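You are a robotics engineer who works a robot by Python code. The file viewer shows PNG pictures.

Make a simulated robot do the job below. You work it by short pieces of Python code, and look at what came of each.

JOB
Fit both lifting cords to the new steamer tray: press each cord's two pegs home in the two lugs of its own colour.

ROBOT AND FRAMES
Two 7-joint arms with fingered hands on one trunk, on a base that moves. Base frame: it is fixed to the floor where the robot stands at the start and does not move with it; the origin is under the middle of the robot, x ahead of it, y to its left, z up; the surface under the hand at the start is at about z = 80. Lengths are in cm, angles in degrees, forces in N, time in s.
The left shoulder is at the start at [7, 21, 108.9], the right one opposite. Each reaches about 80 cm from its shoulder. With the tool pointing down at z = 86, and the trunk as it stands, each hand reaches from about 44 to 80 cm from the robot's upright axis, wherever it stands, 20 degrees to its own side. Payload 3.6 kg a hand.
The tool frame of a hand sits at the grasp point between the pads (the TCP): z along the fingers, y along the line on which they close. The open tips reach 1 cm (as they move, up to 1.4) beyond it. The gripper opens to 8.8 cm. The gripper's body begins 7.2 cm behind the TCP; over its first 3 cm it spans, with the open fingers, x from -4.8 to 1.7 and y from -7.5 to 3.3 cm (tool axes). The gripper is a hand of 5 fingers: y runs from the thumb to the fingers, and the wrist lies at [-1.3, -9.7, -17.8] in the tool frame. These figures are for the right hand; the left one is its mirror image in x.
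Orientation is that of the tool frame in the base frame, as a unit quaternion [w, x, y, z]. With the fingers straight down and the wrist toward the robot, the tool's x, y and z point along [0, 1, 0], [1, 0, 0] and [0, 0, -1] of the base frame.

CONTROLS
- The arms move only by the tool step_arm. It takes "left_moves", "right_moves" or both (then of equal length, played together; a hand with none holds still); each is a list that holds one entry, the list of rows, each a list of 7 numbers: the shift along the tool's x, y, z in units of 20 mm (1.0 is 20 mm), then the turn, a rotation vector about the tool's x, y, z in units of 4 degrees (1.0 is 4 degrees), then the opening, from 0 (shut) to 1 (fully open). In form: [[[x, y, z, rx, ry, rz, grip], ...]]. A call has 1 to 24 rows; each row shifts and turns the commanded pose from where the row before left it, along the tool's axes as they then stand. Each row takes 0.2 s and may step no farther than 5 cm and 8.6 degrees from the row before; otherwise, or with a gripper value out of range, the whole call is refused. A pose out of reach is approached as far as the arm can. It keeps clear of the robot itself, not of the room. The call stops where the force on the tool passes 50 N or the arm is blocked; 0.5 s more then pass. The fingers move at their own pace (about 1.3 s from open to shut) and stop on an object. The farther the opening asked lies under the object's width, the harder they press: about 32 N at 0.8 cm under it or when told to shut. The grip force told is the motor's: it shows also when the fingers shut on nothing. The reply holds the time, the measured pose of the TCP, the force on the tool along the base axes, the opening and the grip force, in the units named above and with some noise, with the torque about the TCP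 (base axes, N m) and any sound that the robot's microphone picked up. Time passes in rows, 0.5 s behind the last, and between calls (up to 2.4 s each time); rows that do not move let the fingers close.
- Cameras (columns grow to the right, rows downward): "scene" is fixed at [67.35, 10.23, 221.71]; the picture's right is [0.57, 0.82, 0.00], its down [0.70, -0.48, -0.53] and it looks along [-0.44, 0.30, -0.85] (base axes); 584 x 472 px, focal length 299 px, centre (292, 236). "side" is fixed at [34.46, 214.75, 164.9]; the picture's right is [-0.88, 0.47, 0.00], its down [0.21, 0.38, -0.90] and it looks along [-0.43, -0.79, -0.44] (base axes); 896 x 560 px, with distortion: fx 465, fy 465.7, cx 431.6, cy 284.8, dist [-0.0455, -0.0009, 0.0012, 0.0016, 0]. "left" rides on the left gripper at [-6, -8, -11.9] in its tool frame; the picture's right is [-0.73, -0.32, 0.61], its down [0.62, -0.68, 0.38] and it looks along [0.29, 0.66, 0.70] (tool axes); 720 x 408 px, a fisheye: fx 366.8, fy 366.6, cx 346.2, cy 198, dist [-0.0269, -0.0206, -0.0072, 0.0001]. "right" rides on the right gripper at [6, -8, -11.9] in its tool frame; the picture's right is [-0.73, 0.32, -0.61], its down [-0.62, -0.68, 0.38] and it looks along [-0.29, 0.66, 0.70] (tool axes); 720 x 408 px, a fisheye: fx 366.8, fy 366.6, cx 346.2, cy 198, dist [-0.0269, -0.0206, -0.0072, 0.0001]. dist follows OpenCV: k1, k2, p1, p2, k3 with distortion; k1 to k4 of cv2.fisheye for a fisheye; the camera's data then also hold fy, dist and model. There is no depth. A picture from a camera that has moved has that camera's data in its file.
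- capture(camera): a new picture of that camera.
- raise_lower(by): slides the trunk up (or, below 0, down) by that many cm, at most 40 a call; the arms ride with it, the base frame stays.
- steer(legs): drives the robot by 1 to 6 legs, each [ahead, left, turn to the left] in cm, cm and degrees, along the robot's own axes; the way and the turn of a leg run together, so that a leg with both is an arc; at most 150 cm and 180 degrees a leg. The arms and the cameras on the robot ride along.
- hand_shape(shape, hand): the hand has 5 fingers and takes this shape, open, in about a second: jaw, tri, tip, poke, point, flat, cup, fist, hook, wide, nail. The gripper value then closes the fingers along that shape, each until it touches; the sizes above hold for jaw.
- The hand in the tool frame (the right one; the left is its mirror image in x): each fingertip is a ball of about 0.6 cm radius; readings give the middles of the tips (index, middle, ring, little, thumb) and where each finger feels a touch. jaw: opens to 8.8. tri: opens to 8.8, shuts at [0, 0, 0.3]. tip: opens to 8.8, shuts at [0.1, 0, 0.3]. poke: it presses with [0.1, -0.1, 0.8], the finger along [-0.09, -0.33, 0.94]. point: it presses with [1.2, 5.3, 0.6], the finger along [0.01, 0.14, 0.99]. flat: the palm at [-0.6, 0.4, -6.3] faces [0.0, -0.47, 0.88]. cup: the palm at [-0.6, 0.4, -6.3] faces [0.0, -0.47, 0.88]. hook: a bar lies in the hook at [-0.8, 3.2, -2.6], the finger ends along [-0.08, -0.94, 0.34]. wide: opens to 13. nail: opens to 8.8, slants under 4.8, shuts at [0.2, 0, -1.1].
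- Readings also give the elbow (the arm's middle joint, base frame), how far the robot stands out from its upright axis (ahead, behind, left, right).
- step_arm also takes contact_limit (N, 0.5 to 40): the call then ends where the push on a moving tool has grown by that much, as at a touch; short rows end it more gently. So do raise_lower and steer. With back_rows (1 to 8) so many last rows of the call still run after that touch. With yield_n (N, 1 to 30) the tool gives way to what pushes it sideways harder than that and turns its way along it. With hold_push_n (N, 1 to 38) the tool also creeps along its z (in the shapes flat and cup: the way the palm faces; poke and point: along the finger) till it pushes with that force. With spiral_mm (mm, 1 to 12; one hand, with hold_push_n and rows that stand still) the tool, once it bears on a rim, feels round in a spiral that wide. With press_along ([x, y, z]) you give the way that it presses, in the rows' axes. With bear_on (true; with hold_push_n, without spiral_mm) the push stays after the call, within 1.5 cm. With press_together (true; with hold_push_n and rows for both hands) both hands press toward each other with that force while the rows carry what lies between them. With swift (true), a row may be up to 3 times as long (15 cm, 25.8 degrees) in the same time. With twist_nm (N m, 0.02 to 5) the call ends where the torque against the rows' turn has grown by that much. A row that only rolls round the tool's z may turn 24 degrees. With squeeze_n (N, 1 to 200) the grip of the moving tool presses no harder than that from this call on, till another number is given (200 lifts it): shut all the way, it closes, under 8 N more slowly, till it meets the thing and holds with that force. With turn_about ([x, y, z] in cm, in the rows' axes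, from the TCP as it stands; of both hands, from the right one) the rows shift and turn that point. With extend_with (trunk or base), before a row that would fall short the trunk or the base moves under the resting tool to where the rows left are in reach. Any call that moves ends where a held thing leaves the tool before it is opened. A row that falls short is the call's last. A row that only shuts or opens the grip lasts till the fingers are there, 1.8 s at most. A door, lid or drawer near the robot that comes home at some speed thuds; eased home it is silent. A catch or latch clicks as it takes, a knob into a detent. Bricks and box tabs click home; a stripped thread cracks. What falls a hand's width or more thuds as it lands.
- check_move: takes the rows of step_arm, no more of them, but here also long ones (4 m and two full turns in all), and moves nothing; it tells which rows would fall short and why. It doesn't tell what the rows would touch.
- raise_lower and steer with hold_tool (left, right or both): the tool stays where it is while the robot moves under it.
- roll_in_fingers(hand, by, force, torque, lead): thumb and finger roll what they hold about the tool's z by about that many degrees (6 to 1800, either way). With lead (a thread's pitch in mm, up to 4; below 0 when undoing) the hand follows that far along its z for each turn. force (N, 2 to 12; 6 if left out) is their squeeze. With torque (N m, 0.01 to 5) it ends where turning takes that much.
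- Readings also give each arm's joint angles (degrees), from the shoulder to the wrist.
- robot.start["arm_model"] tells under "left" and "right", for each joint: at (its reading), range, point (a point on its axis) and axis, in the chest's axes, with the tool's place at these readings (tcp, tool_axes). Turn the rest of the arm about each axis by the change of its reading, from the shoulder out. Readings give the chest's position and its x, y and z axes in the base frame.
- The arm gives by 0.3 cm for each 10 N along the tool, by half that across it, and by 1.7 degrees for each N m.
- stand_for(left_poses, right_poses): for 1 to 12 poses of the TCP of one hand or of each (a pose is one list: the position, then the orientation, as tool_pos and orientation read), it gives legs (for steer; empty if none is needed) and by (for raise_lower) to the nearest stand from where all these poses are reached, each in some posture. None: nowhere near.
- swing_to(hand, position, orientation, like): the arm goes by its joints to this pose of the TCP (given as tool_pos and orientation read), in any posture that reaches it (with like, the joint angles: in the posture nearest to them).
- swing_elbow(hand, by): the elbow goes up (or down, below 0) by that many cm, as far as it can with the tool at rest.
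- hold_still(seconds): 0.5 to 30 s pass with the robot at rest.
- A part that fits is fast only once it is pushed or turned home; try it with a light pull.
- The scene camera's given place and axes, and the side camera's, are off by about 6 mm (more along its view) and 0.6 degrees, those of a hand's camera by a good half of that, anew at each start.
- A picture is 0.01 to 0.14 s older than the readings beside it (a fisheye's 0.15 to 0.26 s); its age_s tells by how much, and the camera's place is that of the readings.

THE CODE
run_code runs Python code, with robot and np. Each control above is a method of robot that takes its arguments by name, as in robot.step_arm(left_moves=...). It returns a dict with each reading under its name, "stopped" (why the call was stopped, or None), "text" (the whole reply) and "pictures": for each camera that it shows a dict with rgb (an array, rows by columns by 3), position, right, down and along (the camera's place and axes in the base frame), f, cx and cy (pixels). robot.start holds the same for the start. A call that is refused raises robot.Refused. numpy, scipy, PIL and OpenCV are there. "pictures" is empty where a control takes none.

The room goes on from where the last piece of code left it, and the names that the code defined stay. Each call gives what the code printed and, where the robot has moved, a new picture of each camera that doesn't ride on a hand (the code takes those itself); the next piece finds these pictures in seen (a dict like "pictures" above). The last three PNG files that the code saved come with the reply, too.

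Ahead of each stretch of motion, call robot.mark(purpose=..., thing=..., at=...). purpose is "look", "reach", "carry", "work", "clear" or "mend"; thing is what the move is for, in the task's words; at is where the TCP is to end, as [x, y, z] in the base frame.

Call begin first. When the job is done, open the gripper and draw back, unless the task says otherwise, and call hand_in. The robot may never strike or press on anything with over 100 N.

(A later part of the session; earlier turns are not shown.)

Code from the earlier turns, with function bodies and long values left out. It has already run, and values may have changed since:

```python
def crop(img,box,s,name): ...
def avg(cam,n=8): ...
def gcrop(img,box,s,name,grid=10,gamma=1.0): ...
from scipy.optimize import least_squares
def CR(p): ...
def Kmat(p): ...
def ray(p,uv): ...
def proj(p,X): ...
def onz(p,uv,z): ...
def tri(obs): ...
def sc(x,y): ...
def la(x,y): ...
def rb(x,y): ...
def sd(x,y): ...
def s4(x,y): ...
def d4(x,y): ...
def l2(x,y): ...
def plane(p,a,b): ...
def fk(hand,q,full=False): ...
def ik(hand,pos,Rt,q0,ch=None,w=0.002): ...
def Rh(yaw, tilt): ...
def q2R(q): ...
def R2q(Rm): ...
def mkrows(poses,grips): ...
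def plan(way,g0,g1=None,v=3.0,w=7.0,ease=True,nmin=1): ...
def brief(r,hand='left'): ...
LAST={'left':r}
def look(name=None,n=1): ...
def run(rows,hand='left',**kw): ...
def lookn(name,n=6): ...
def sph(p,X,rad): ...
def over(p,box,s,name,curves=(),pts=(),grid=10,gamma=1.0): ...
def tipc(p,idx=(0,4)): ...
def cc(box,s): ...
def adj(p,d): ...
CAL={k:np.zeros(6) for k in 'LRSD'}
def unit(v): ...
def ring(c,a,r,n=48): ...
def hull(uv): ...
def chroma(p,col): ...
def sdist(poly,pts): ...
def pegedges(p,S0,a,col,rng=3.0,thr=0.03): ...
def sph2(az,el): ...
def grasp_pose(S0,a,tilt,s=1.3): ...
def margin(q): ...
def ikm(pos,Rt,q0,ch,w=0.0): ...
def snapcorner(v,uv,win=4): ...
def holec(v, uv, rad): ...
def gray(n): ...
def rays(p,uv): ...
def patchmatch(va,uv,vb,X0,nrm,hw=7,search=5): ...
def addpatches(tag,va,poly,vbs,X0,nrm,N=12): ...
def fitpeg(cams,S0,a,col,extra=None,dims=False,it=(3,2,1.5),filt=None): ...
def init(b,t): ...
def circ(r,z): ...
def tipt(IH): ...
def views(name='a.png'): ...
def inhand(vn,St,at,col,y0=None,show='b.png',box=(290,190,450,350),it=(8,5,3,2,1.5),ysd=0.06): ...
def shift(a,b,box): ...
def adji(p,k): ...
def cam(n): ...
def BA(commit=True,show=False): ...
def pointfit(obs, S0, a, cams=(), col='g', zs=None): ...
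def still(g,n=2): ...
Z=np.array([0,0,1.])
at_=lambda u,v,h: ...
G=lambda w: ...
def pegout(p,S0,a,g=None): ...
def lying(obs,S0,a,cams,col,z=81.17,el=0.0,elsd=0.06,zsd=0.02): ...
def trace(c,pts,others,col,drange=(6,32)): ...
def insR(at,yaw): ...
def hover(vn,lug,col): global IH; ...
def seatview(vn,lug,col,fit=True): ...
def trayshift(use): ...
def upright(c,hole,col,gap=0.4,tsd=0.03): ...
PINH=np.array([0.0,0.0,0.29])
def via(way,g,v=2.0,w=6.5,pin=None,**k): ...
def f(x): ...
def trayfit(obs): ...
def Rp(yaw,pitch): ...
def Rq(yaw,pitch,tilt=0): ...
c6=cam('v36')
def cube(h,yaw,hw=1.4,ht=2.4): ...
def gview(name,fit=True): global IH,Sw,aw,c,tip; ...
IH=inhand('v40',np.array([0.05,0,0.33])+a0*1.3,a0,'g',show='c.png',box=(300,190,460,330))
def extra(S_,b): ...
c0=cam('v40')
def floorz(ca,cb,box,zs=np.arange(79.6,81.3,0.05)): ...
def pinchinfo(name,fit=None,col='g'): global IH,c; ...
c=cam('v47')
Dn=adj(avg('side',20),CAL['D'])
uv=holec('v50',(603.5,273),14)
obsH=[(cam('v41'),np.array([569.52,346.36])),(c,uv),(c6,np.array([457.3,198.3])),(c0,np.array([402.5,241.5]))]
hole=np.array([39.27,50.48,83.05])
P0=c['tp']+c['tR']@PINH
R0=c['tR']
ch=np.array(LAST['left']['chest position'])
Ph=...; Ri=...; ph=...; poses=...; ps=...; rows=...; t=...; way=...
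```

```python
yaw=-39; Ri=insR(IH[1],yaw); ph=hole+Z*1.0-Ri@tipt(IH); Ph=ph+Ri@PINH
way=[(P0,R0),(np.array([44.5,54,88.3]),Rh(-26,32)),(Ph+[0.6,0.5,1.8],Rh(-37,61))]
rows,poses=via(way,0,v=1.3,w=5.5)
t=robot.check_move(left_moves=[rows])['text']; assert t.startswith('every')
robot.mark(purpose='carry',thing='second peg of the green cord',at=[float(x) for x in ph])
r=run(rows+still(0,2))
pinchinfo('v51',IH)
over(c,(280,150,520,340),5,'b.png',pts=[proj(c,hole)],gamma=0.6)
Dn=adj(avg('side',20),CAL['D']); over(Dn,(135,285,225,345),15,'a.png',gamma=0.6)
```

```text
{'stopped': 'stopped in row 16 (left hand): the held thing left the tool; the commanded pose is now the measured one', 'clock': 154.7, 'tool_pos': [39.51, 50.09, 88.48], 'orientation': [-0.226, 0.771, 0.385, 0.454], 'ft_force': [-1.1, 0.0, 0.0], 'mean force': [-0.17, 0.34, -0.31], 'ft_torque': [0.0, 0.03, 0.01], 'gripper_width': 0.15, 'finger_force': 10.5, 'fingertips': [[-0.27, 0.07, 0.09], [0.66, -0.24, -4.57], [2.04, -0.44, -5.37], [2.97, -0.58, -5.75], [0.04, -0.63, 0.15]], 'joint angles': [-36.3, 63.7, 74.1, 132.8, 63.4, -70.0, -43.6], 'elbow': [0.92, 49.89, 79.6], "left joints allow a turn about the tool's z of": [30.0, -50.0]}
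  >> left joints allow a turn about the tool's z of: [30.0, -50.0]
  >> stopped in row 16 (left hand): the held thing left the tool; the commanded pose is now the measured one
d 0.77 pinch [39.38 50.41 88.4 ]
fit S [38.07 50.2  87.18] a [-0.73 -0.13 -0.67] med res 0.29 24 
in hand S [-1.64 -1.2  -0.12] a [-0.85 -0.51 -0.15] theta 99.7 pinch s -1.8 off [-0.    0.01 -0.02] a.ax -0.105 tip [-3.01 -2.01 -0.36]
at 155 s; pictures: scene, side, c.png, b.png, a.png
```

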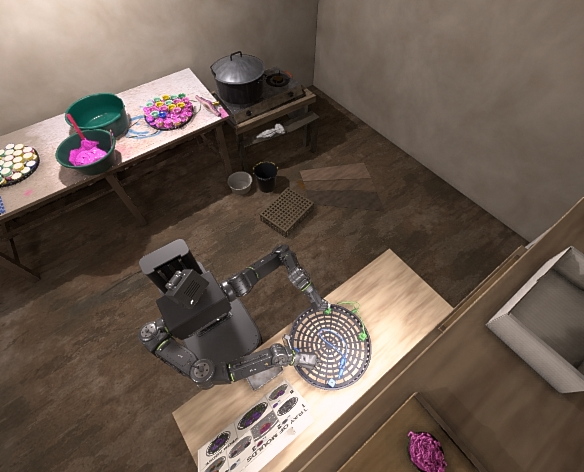

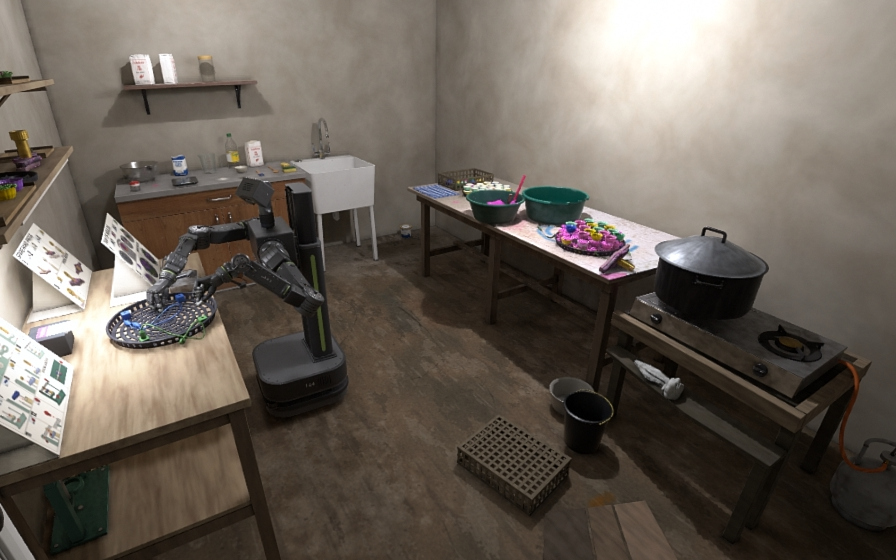

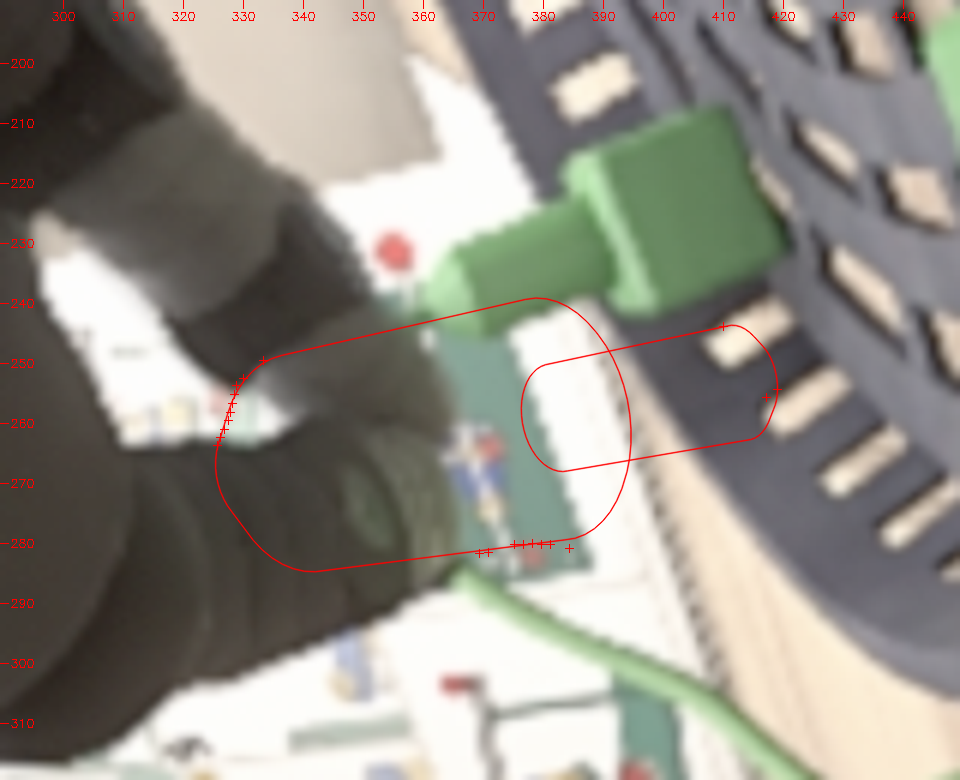

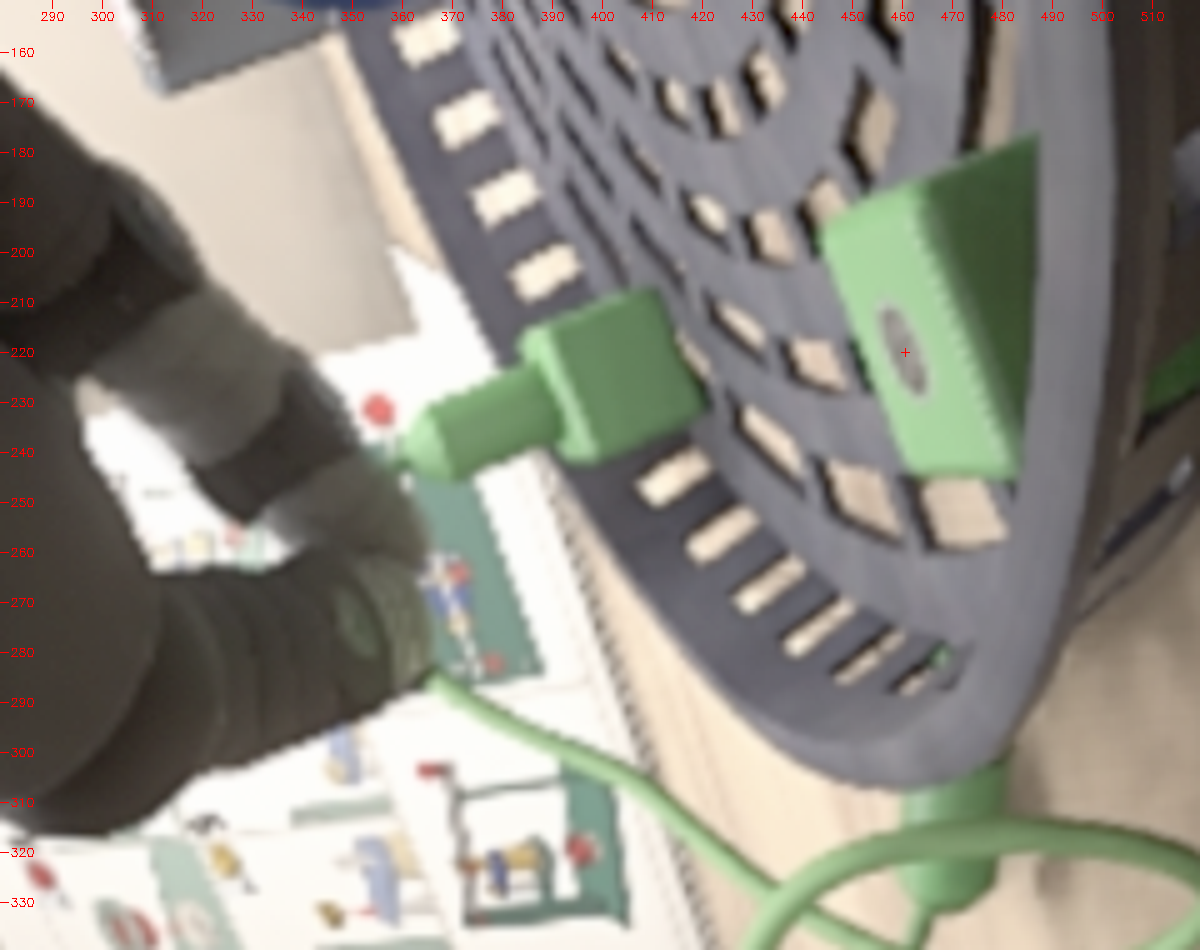

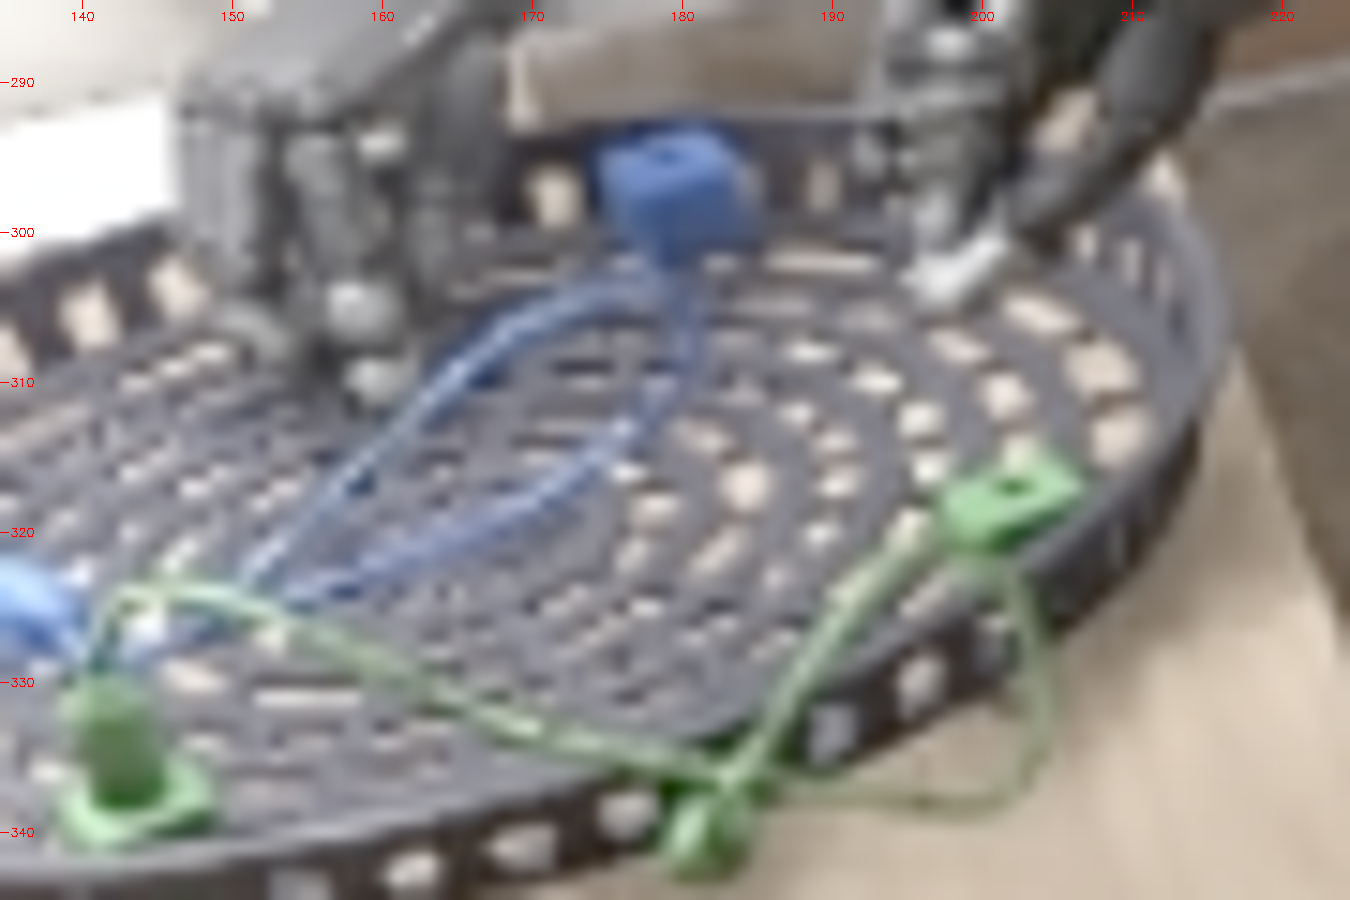

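```python
Dn=adj(avg('side',40),CAL['D']); Sn=adj(avg('scene',40),CAL['S']); v=lookn('v51',10); c=cam('v51')
over(c,(380,270,560,408),7,'b.png',gamma=0.6)
over(Dn,(165,315,212,348),28,'a.png',gamma=0.6)
over(Sn,(328,292,370,336),22,'c.png',gamma=0.9)
print(LAST['left']['text'][-500:])
```

```text
ght_joint angles: [99.9, -18.6, -94.2, 57.1, 67.4, -36.2, 49.7]
right_elbow: [34.65, -8.49, 93.91]
left joints allow a turn about the tool's z of: [30.0, -50.0]
trunk travel left (down, up): [-42.6, 51.4]
robot x, y, heading: [-0.45, -0.07, -0.0]
stands out: [57.8, 26.7, 56.2, 27.7]
chest position: [0.01, 0.1, 89.06]
chest axes: [[1.0, 0.0, 0.0002], [0.0, 1.0, -0.0013], [-0.0002, 0.0013, 1.0]]
stopped in row 16 (left hand): the held thing left the tool; the commanded pose is now the measured one
at 155 s; pictures: b.png, a.png, c.png
```

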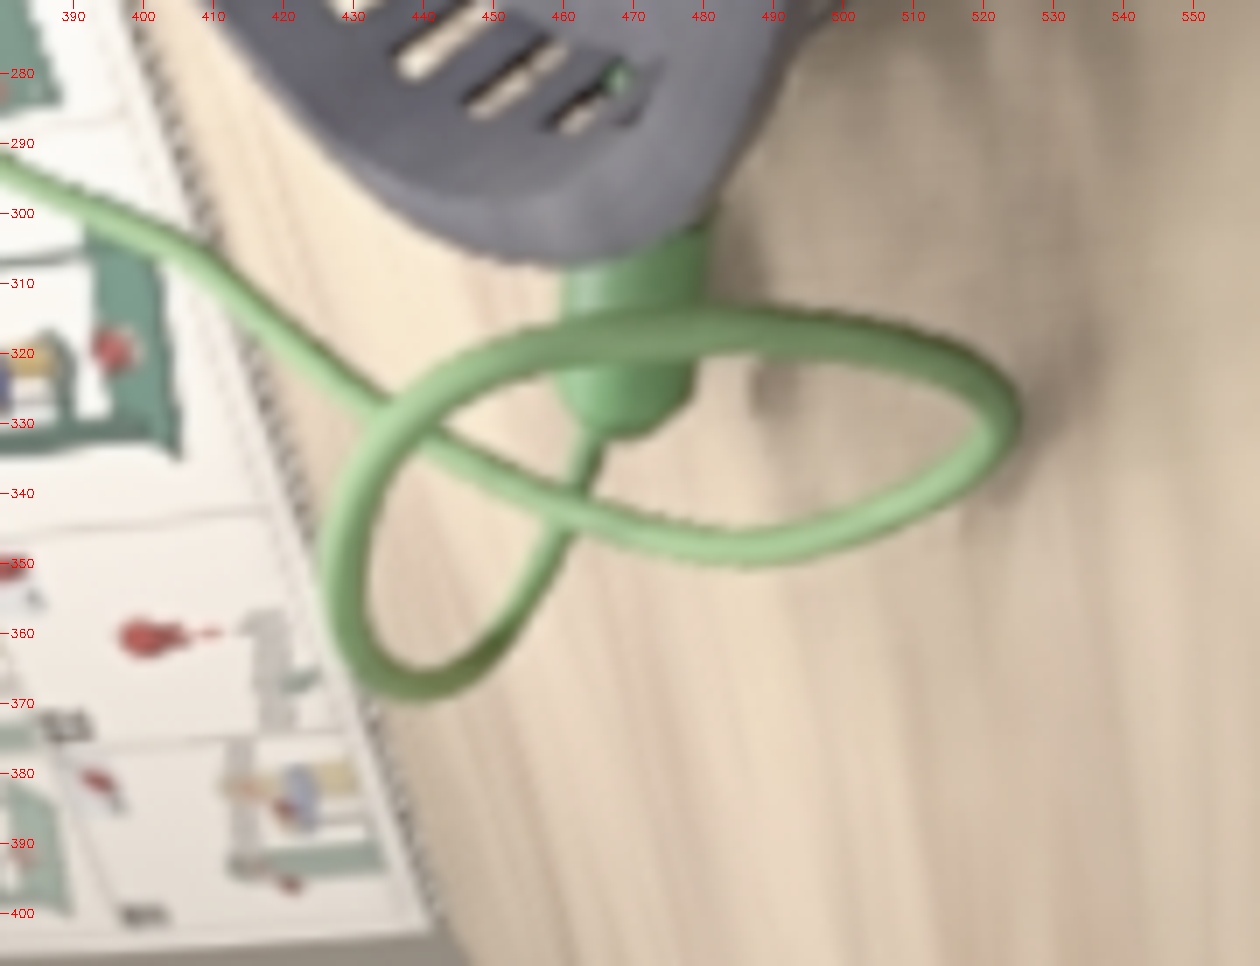

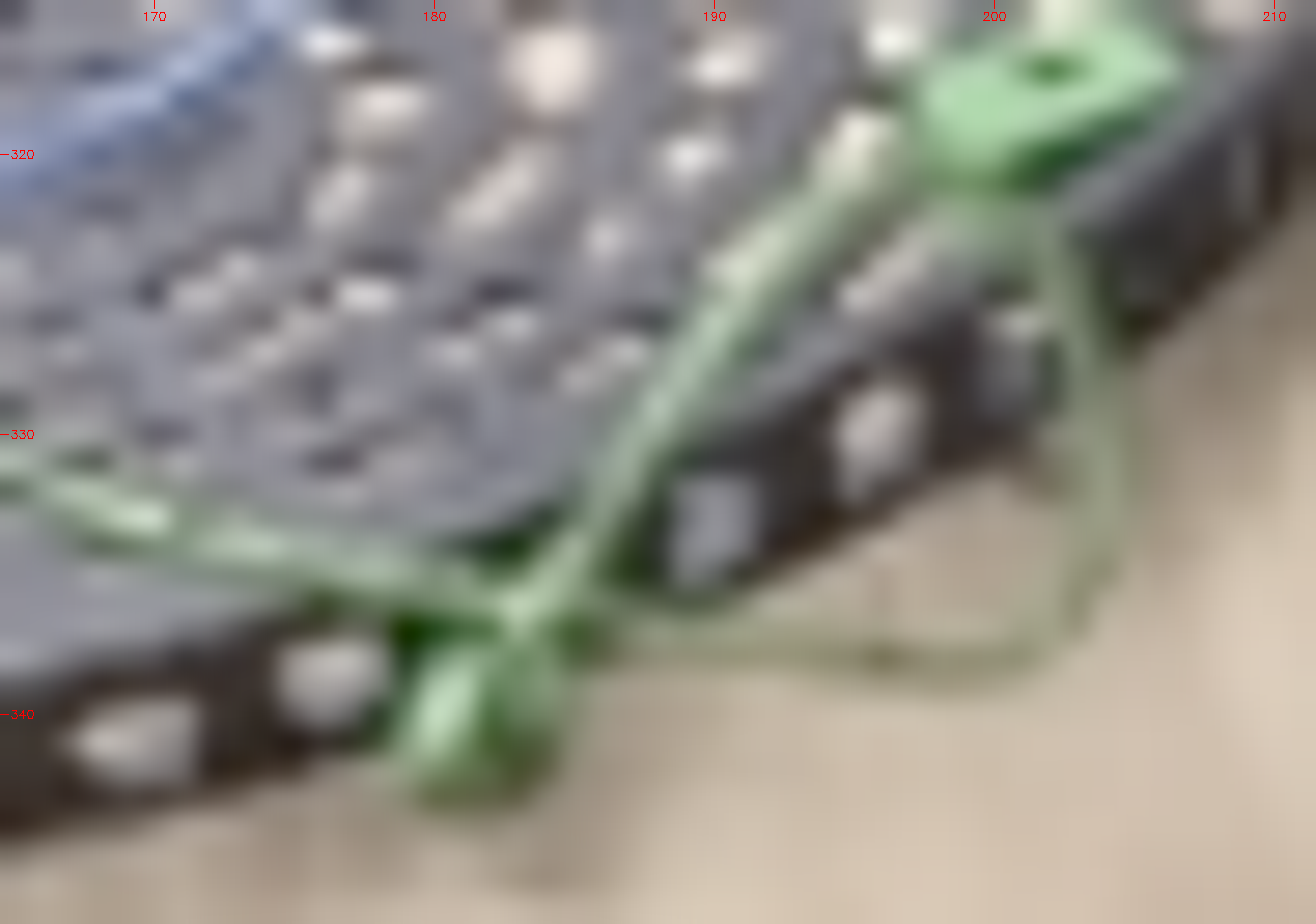

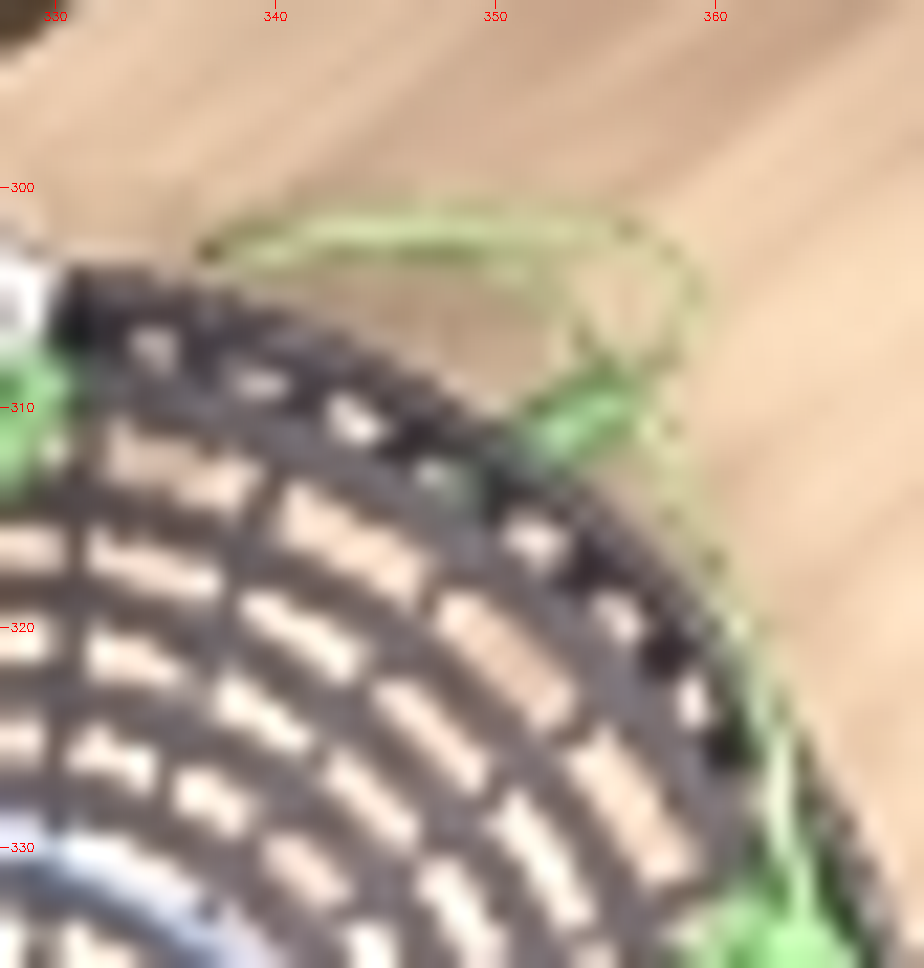

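```python
Bk,e=tri([(c,np.array([466.5,330.5])),(Sn,np.array([356.6,308.9]))]); print('back',Bk,e)
Tp,e=tri([(c,np.array([468,281.])),(Sn,np.array([348.3,313.8]))]); print('tip',Tp,e)
S9,a9=init(Bk,Tp); obs=[(c,-2.95,np.array([466.5,330.5]),1.0),(c,1.5,np.array([468,281.]),2.5)]
S9,a9,Es=fitpeg([c,Sn,Dn],S9,a9,'g',extra=extra,it=(2,1.5))
print('yaw',np.degrees(np.arctan2(a9[0],-a9[1])),'el',np.degrees(np.arcsin(a9[2])),'pinch',S9-a9*1.2)
# fit a spline through the whole cord to the three pictures
from scipy.interpolate import CubicSpline
pl=[(466,332),(461,345),(452,361),(440,368),(430,360),(428,348),(433,333),(448,321),(475,317),(505,320),(523,329),(512,342),(487,348),(462,342),(437,330),(410,307),(380,292),(366,285)]
ps_=[(357,308.6),(358.6,306.8),(359,304.5),(356,302.2),(350,301.6),(344,301.8),(340,302),(337,303),(341,303.2),(348,302.8),(352.5,304.5),(355,308.5),(357.5,312),(360,317),(362.5,324),(363.5,330)]
pd_=[(182,342),(183,340),(183,336.5),(186,332.5),(190,325.5),(195,320),(200,320.5),(203,326),(204,332),(201.5,338),(195,338),(188,337),(183,336),(176,334.5),(168,332.5),(160,329.5),(152,325),(145,324)]
def dens(p): p=np.array(p,float); s=np.r_[0,np.cumsum(np.linalg.norm(np.diff(p,axis=0),axis=1))]; return CubicSpline(s,p)(np.arange(0,s[-1],0.2))
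from scipy.spatial import cKDTree
Tr=[(c,cKDTree(dens(pl)),0.33),(Sn,cKDTree(dens(ps_)),1.5),(Dn,cKDTree(dens(pd_)),1.5)]
X0=np.array([S9-a9*2.95,[46.6,64,81.8],[45.8,65,83.5],[44,63.5,85.5],[41.5,61,86],[39,58.8,84],[38.8,58.5,81.3],[41,60.5,80.3],[44,62,81],[46.5,62,82.3],[50,61,83.8],[53,59.8,85.3]])
tt=np.linspace(0,len(X0)-1,90)
def f(x):
    X=np.vstack([X0[0],x.reshape(-1,3)]); Y=CubicSpline(np.arange(len(X)),X)(tt); seg=np.linalg.norm(np.diff(X,axis=0),axis=1)
    return np.concatenate([T.query(proj(p,Y))[0]*w for p,T,w in Tr]+[np.diff(seg)*1.0,(X-X0).ravel()*0.1,np.diff(X,3,axis=0).ravel()*0.3])
s=least_squares(f,X0[1:].ravel(),loss='soft_l1'); XC=np.vstack([X0[0],s.x.reshape(-1,3)]); print(XC.round(1)); YC=CubicSpline(np.arange(len(XC)),XC)(tt)
over(c,(380,270,560,408),6,'b.png',pegout(c,S9,a9),[proj(c,YC[::2])],gamma=0.6)
over(Dn,(160,315,212,348),22,'a.png',pegout(Dn,S9,a9),[proj(Dn,YC[::2])],gamma=0.6)
over(Sn,(328,292,370,336),18,'c.png',pegout(Sn,S9,a9),[proj(Sn,YC[::2])],gamma=0.9)
```

```text
back [47.13 62.67 81.64] [array([-0., -0.]), array([ 0.1, -0.2])]
tip [46.59 58.1  80.76] [array([-0., -0.]), array([ 0. , -0.1])]
fit S [46.84 59.69 80.84] a [-0.1  -0.97 -0.21] med res 0.34 69 
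yaw -5.711786551702659 el -11.87111975723528 pinch [46.95 60.86 81.09]
[[47.1 62.6 81.4]
 [46.5 64.3 83. ]
 [45.4 63.7 84.6]
 [43.9 61.9 85.4]
 [42.4 59.  86. ]
 [40.4 56.9 85.1]
 [39.6 58.8 82.5]
 [40.8 59.9 79.8]
 [42.8 61.9 81.3]
 [46.2 61.8 83.2]
 [49.7 60.6 84.6]
 [52.7 59.2 86.4]]
at 155 s; pictures: b.png, a.png, c.png
```

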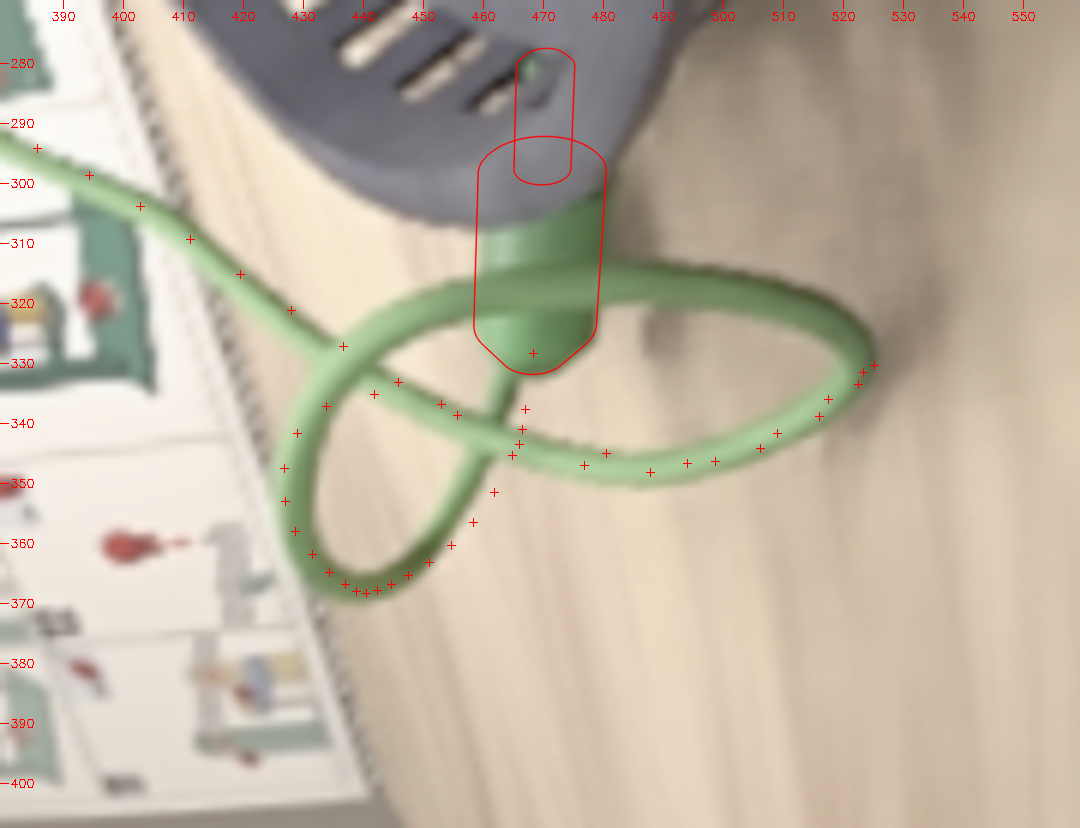

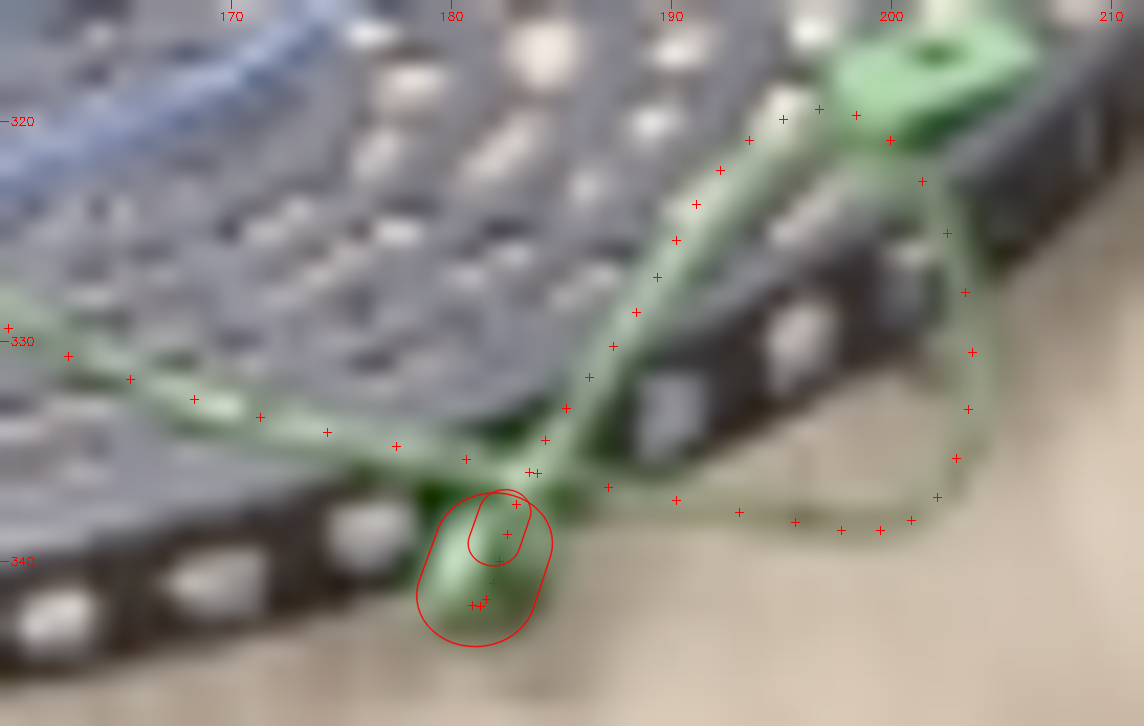

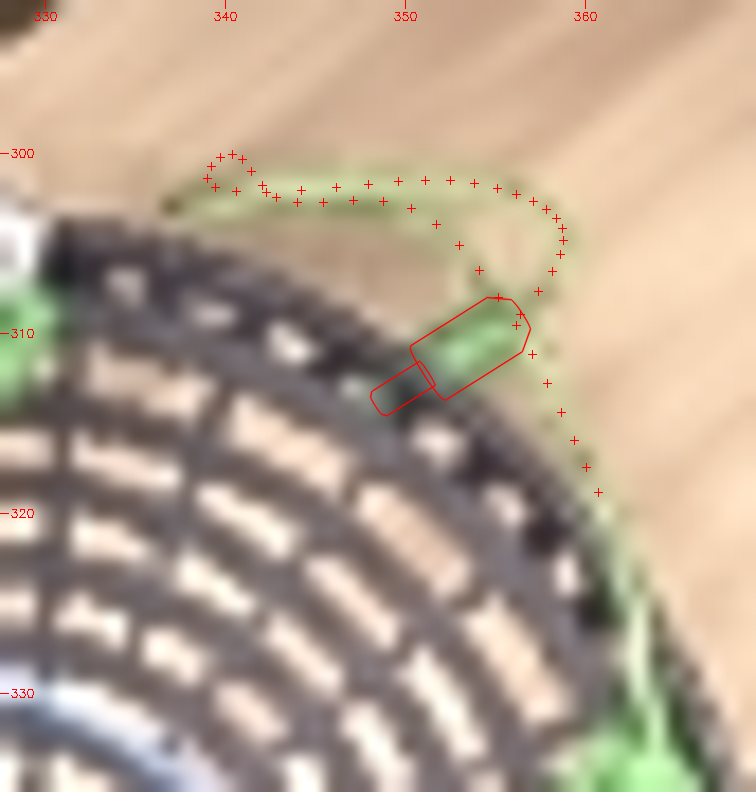

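```python
P0=c['tp']+c['tR']@PINH; R0=c['tR']; Pg=np.array([46.97,61.05,80.65])
way=[(P0,R0),(np.array([43.5,52.5,87.0]),Rh(-20,22)),(np.array([46.6,57.3,84.4]),Rh(-6,-14)),(np.array([46.9,60.5,84.1]),Rh(-4,-20)),(np.array([46.95,61.1,82.7]),Rh(-4,-25))]
rows,poses=via(way,G(2.9),v=2.0,w=6.8)
for yaw,tl in[(-6,-30),(-4,-28),(0,-30)]:
    Rg=Rh(yaw,tl); print(yaw,tl,len(rows),robot.check_move(left_moves=[rows+mkrows([poses[-1],(Pg-Rg@PINH,Rg),(Pg+[0,2,0]-Rg@PINH,Rg)],[G(2.9)]*2)])['text'].split('\n')[0][:260])
```

```text
-6 -30 18 left hand would fall short: row 19, 20 (row 19: joint 5, 6 at its end (1 is at the shoulder); short by 1.9 cm and 5.0 degrees; no clear posture reaches the last pose from here; it does with the base 7.1 cm ahead and 7.1 to the left; it does with the tool turne
-4 -28 18 left hand would fall short: row 20 (row 20: joint 5, 6 at its end (1 is at the shoulder); short by 2.2 cm and 0.0 degrees; no clear posture reaches the last pose from here; it does with the base 7.1 cm ahead and 7.1 to the left; it does with the tool turned by
0 -30 18 left hand would fall short: row 20 (row 20: joint 5, 6 at its end (1 is at the shoulder); short by 1.5 cm and 0.0 degrees; no clear posture reaches the last pose from here; it does with the base 7.1 cm ahead and 7.1 to the left; it does with the tool turned by
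at 155 s; pictures: scene, side
```

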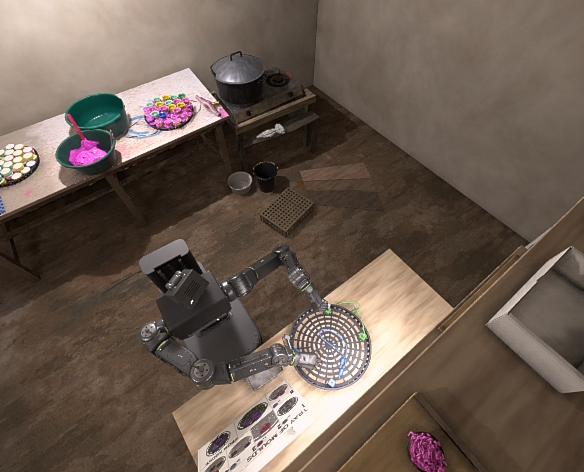

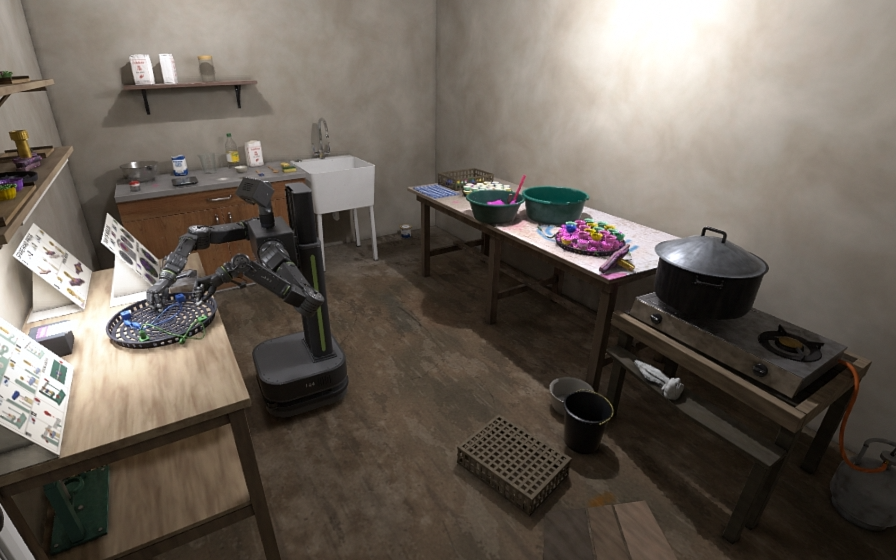

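```python
way=[(P0,R0),(np.array([43.5,52.5,87.0]),Rh(-20,22)),(np.array([46.6,57.3,84.4]),Rh(-6,-12)),(np.array([46.9,60.5,84.1]),Rh(-4,-18)),(np.array([46.95,61.1,82.6]),Rh(-4,-22))]
rows,poses=via(way,G(2.9),v=2.0,w=6.8); Rg=Rh(-4,-24); Rb=Rh(-4,-20)
t=robot.check_move(left_moves=[rows+mkrows([poses[-1],(Pg-Rg@PINH,Rg),(Pg+[0,2.2,0.5]-Rb@PINH,Rb),(Pg+[0,2.2,4]-Rb@PINH,Rh(-6,-12))],[G(2.9)]*3)])['text']; print(len(rows),t[:200]); assert t.startswith('every')
robot.mark(purpose='mend',thing='second peg of the green cord',at=[47.0,61.1,80.9])
r=run(rows+still(G(2.9),3))
v=lookn('v52'); c=cam('v52'); over(c,(180,170,520,408),4,'b.png',pegout(c,S9,a9),gamma=0.6)
Dn=adj(avg('side',30),CAL['D']); over(Dn,(155,305,215,352),22,'a.png',pegout(Dn,S9,a9),gamma=0.55)
```

```text
18 every row is in reach
left fingertips at the last pose, as now bent (base frame): [[47.0, 63.0, 84.9], [46.8, 64.9, 89.5], [46.9, 66.4, 89.8], [46.9, 67.5, 90.1], [46.4, 63.4, 84.8]]
{'stopped': None, 'clock': 159.2, 'tool_pos': [46.76, 61.03, 82.88], 'orientation': [0.128, 0.717, 0.67, -0.14], 'ft_force': [-0.1, -1.2, 0.3], 'mean force': [0.04, -0.26, 0.08], 'ft_torque': [0.01, 0.0, 0.0], 'gripper_width': 3.09, 'finger_force': 0.1, 'fingertips': [[0.01, 1.95, 0.37], [0.69, -0.32, -4.08], [2.17, -0.59, -4.64], [3.11, -0.68, -5.14], [0.03, -2.12, 0.2]], 'joint angles': [-49.1, 106.1, 50.5, 40.8, 135.2, -81.0, -33.4], 'elbow': [16.43, 49.85, 94.62], "left joints allow a turn about the tool's z of": [0.0, -100.0]}
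  >> left joints allow a turn about the tool's z of: [0.0, -100.0]
at 159 s; pictures: scene, side, b.png, a.png
```

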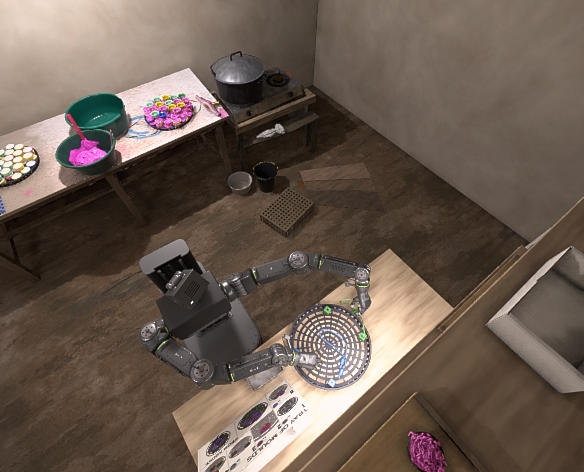

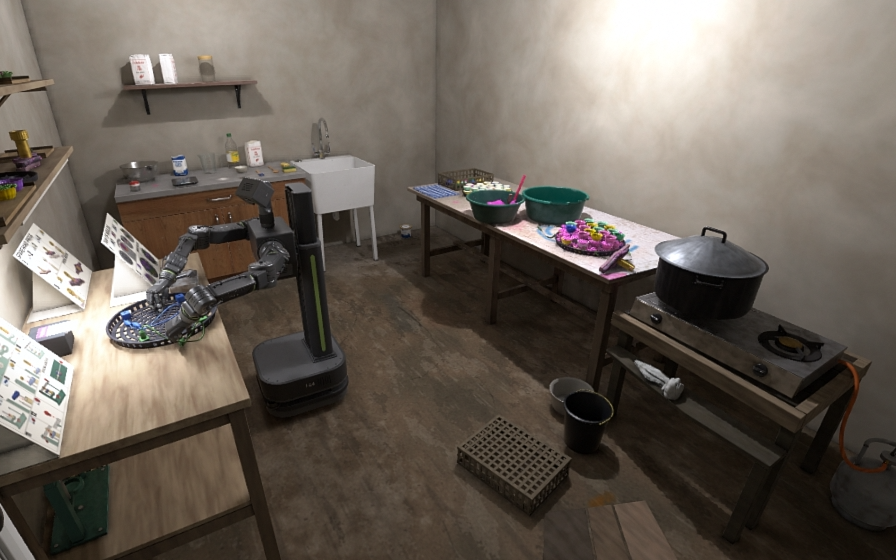

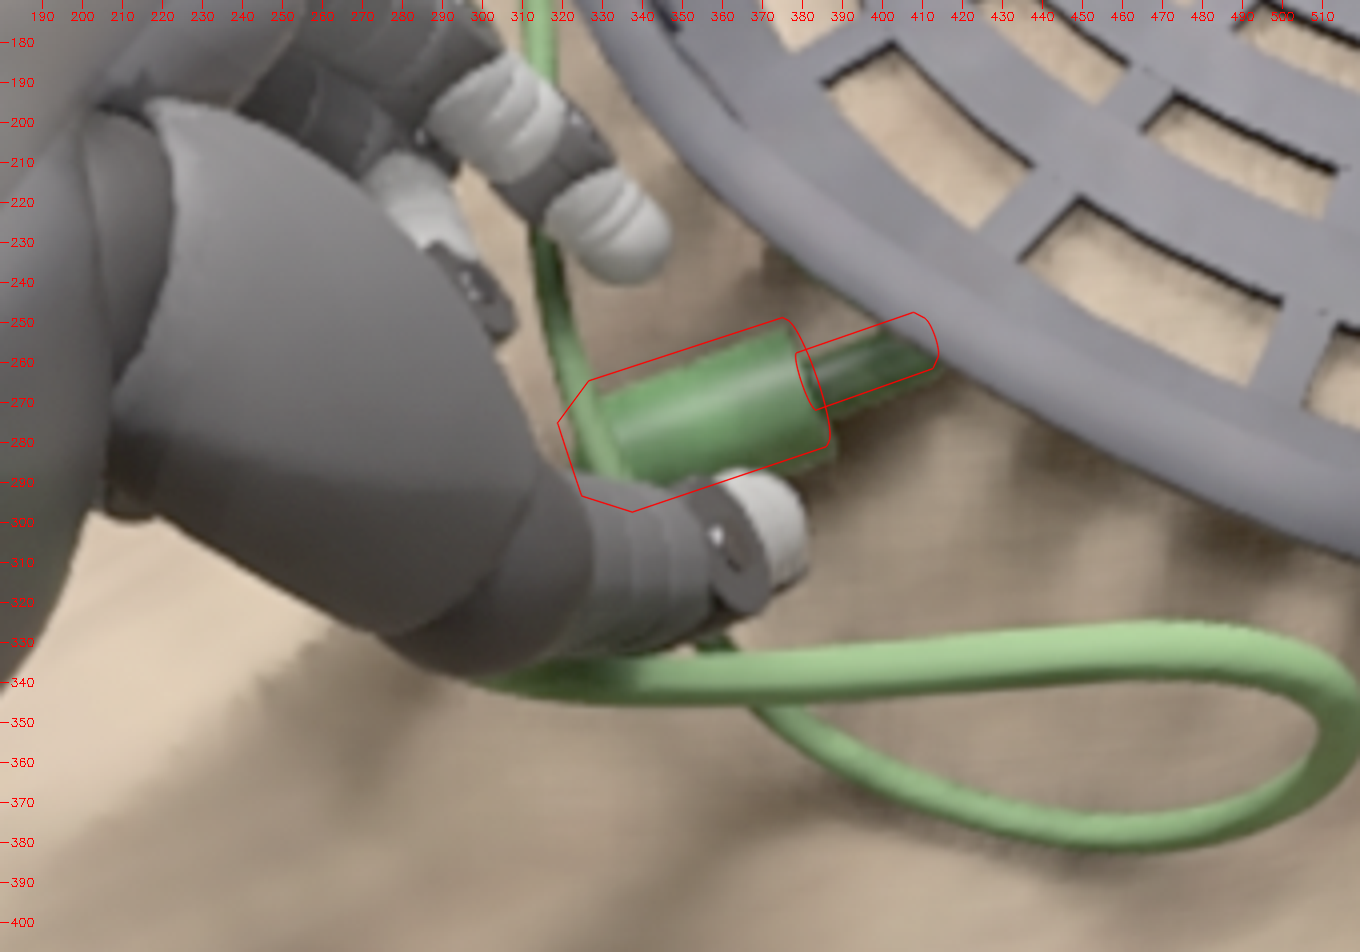

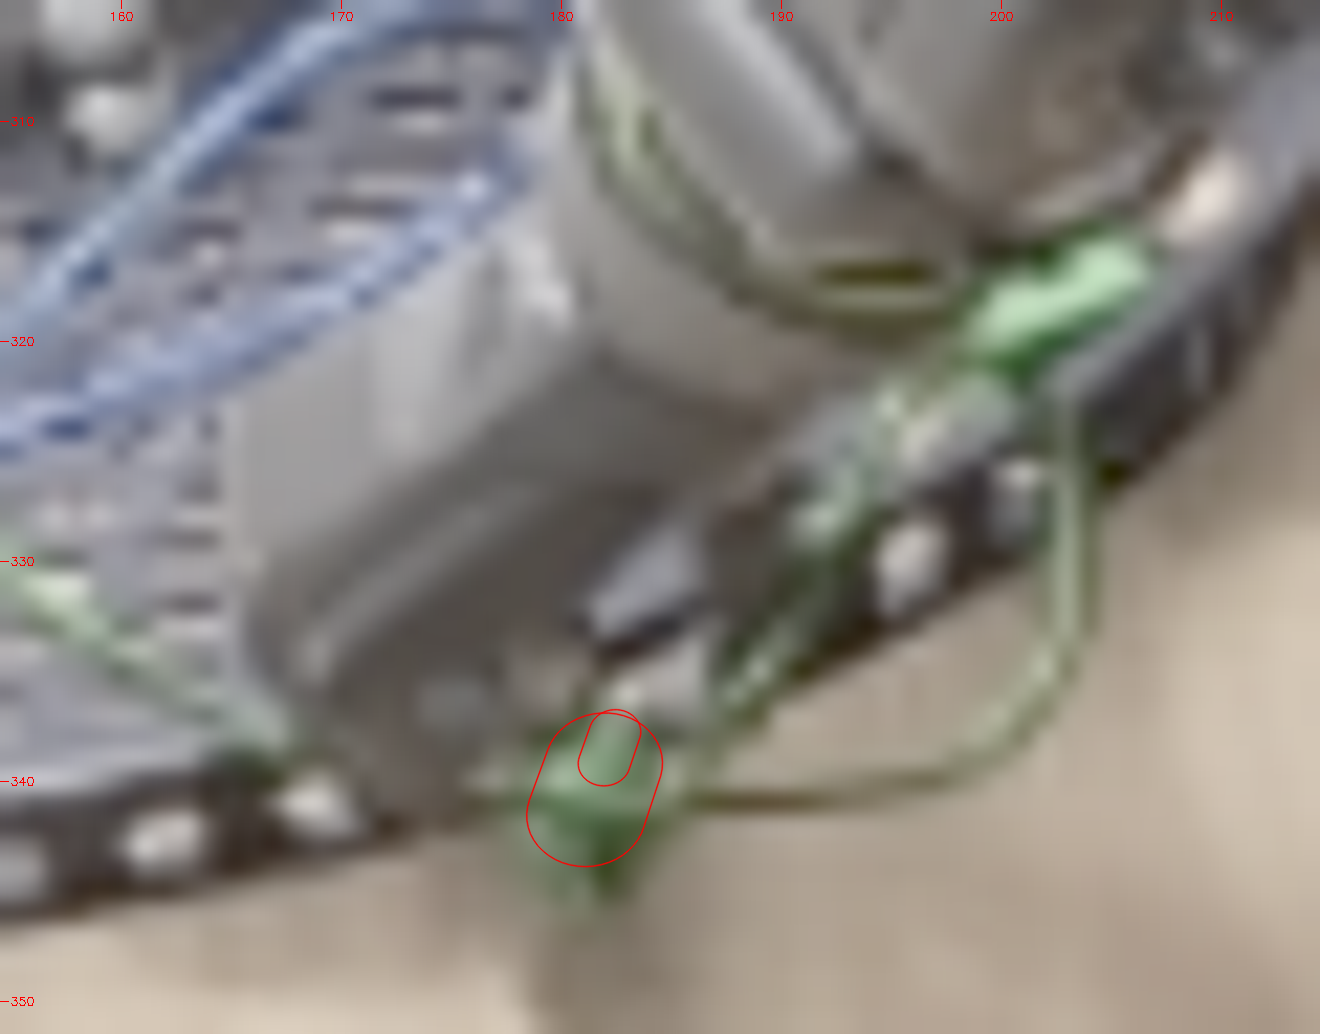

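```python
def ex2(S_,b): return [((S_-b*1.2)[2]-80.8)/0.15]
S9,a9,Es=fitpeg([c,Dn],S9,a9,'g',extra=ex2,it=(5,3,2,1.5),filt=None)
print('yaw',np.degrees(np.arctan2(a9[0],-a9[1])),'el',np.degrees(np.arcsin(a9[2])),'pinch',S9-a9*1.2)
over(c,(300,220,440,320),7,'a.png',pegout(c,S9,a9),gamma=0.6)
Pg=S9-a9*1.25; Pg[2]=80.72; yw=float(np.clip(np.degrees(np.arctan2(a9[0],-a9[1])),-7,3)); Rg=Rh(yw,-23); P0=c['tp']+c['tR']@PINH
rows,poses=via([(P0,c['tR']),(Pg+Z*0.8,Rg),(Pg,Rg)],G(2.9),v=0.7,w=4)
t=robot.check_move(left_moves=[rows])['text']; print(len(rows),t[:200]); assert t.startswith('every')
r=run(rows+still(G(2.9),3),contact_limit=5)
v=lookn('v53'); c=cam('v53')
S10,a10=lying([],S9,a9,[c],'g',z=80.7,el=0.0,elsd=0.15,zsd=0.08)
pc=c['tp']+c['tR']@((c['tips'][0]+c['tips'][4])/2); d=pc-S10; print('pinch',pc,'s',d@a10,'off',d-a10*(d@a10),'yaw',np.degrees(np.arctan2(a10[0],-a10[1])),'el',np.degrees(np.arcsin(a10[2])))
over(c,(280,190,440,330),7,'b.png',pegout(c,S10,a10),[proj(c,c['tp']+c['tR']@c['tips'][i]) for i in(0,4)],gamma=0.6)
```

```text
fit S [46.52 59.84 81.18] a [-0.34 -0.89  0.3 ] med res 0.24 112 
yaw -21.0636398484278 el 17.624030246931238 pinch [46.93 60.91 80.82]
4 every row is in reach
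left fingertips at the last pose, as now bent (base frame): [[49.0, 60.8, 81.0], [47.0, 63.4, 84.7], [46.9, 64.9, 84.7], [46.9, 66.1, 84.7], [44.9, 61.3, 81.1]]
{'stopped': None, 'clock': 161.2, 'tool_pos': [47.0, 61.11, 81.12], 'orientation': [0.133, 0.734, 0.649, -0.148], 'ft_force': [0.6, -0.1, 0.5], 'mean force': [0.32, -0.47, 0.38], 'ft_torque': [0.03, 0.02, 0.01], 'gripper_width': 2.0, 'finger_force': 0.7, 'fingertips': [[-0.14, 1.57, 0.37], [0.72, -0.29, -4.26], [2.04, -0.43, -4.84], [3.05, -0.6, -5.38], [0.0, -1.61, 0.19]], 'joint angles': [-46.1, 114.0, 20.8, 33.8, 164.2, -80.5, -46.1], 'elbow': [18.47, 48.68, 95.85], "left joints allow a turn about the tool's z of": [0.0, -110.0]}
  >> left joints allow a turn about the tool's z of: [0.0, -110.0]
fit S [46.66 59.77 80.96] a [-0.4  -0.89  0.23] med res 0.41 144 
pinch [46.98 61.07 80.94] s -1.2794089390572978 off [-0.2   0.16  0.28] yaw -24.464804701056973 el 13.550253856325828
at 161 s; pictures: scene, side, a.png, b.png
```

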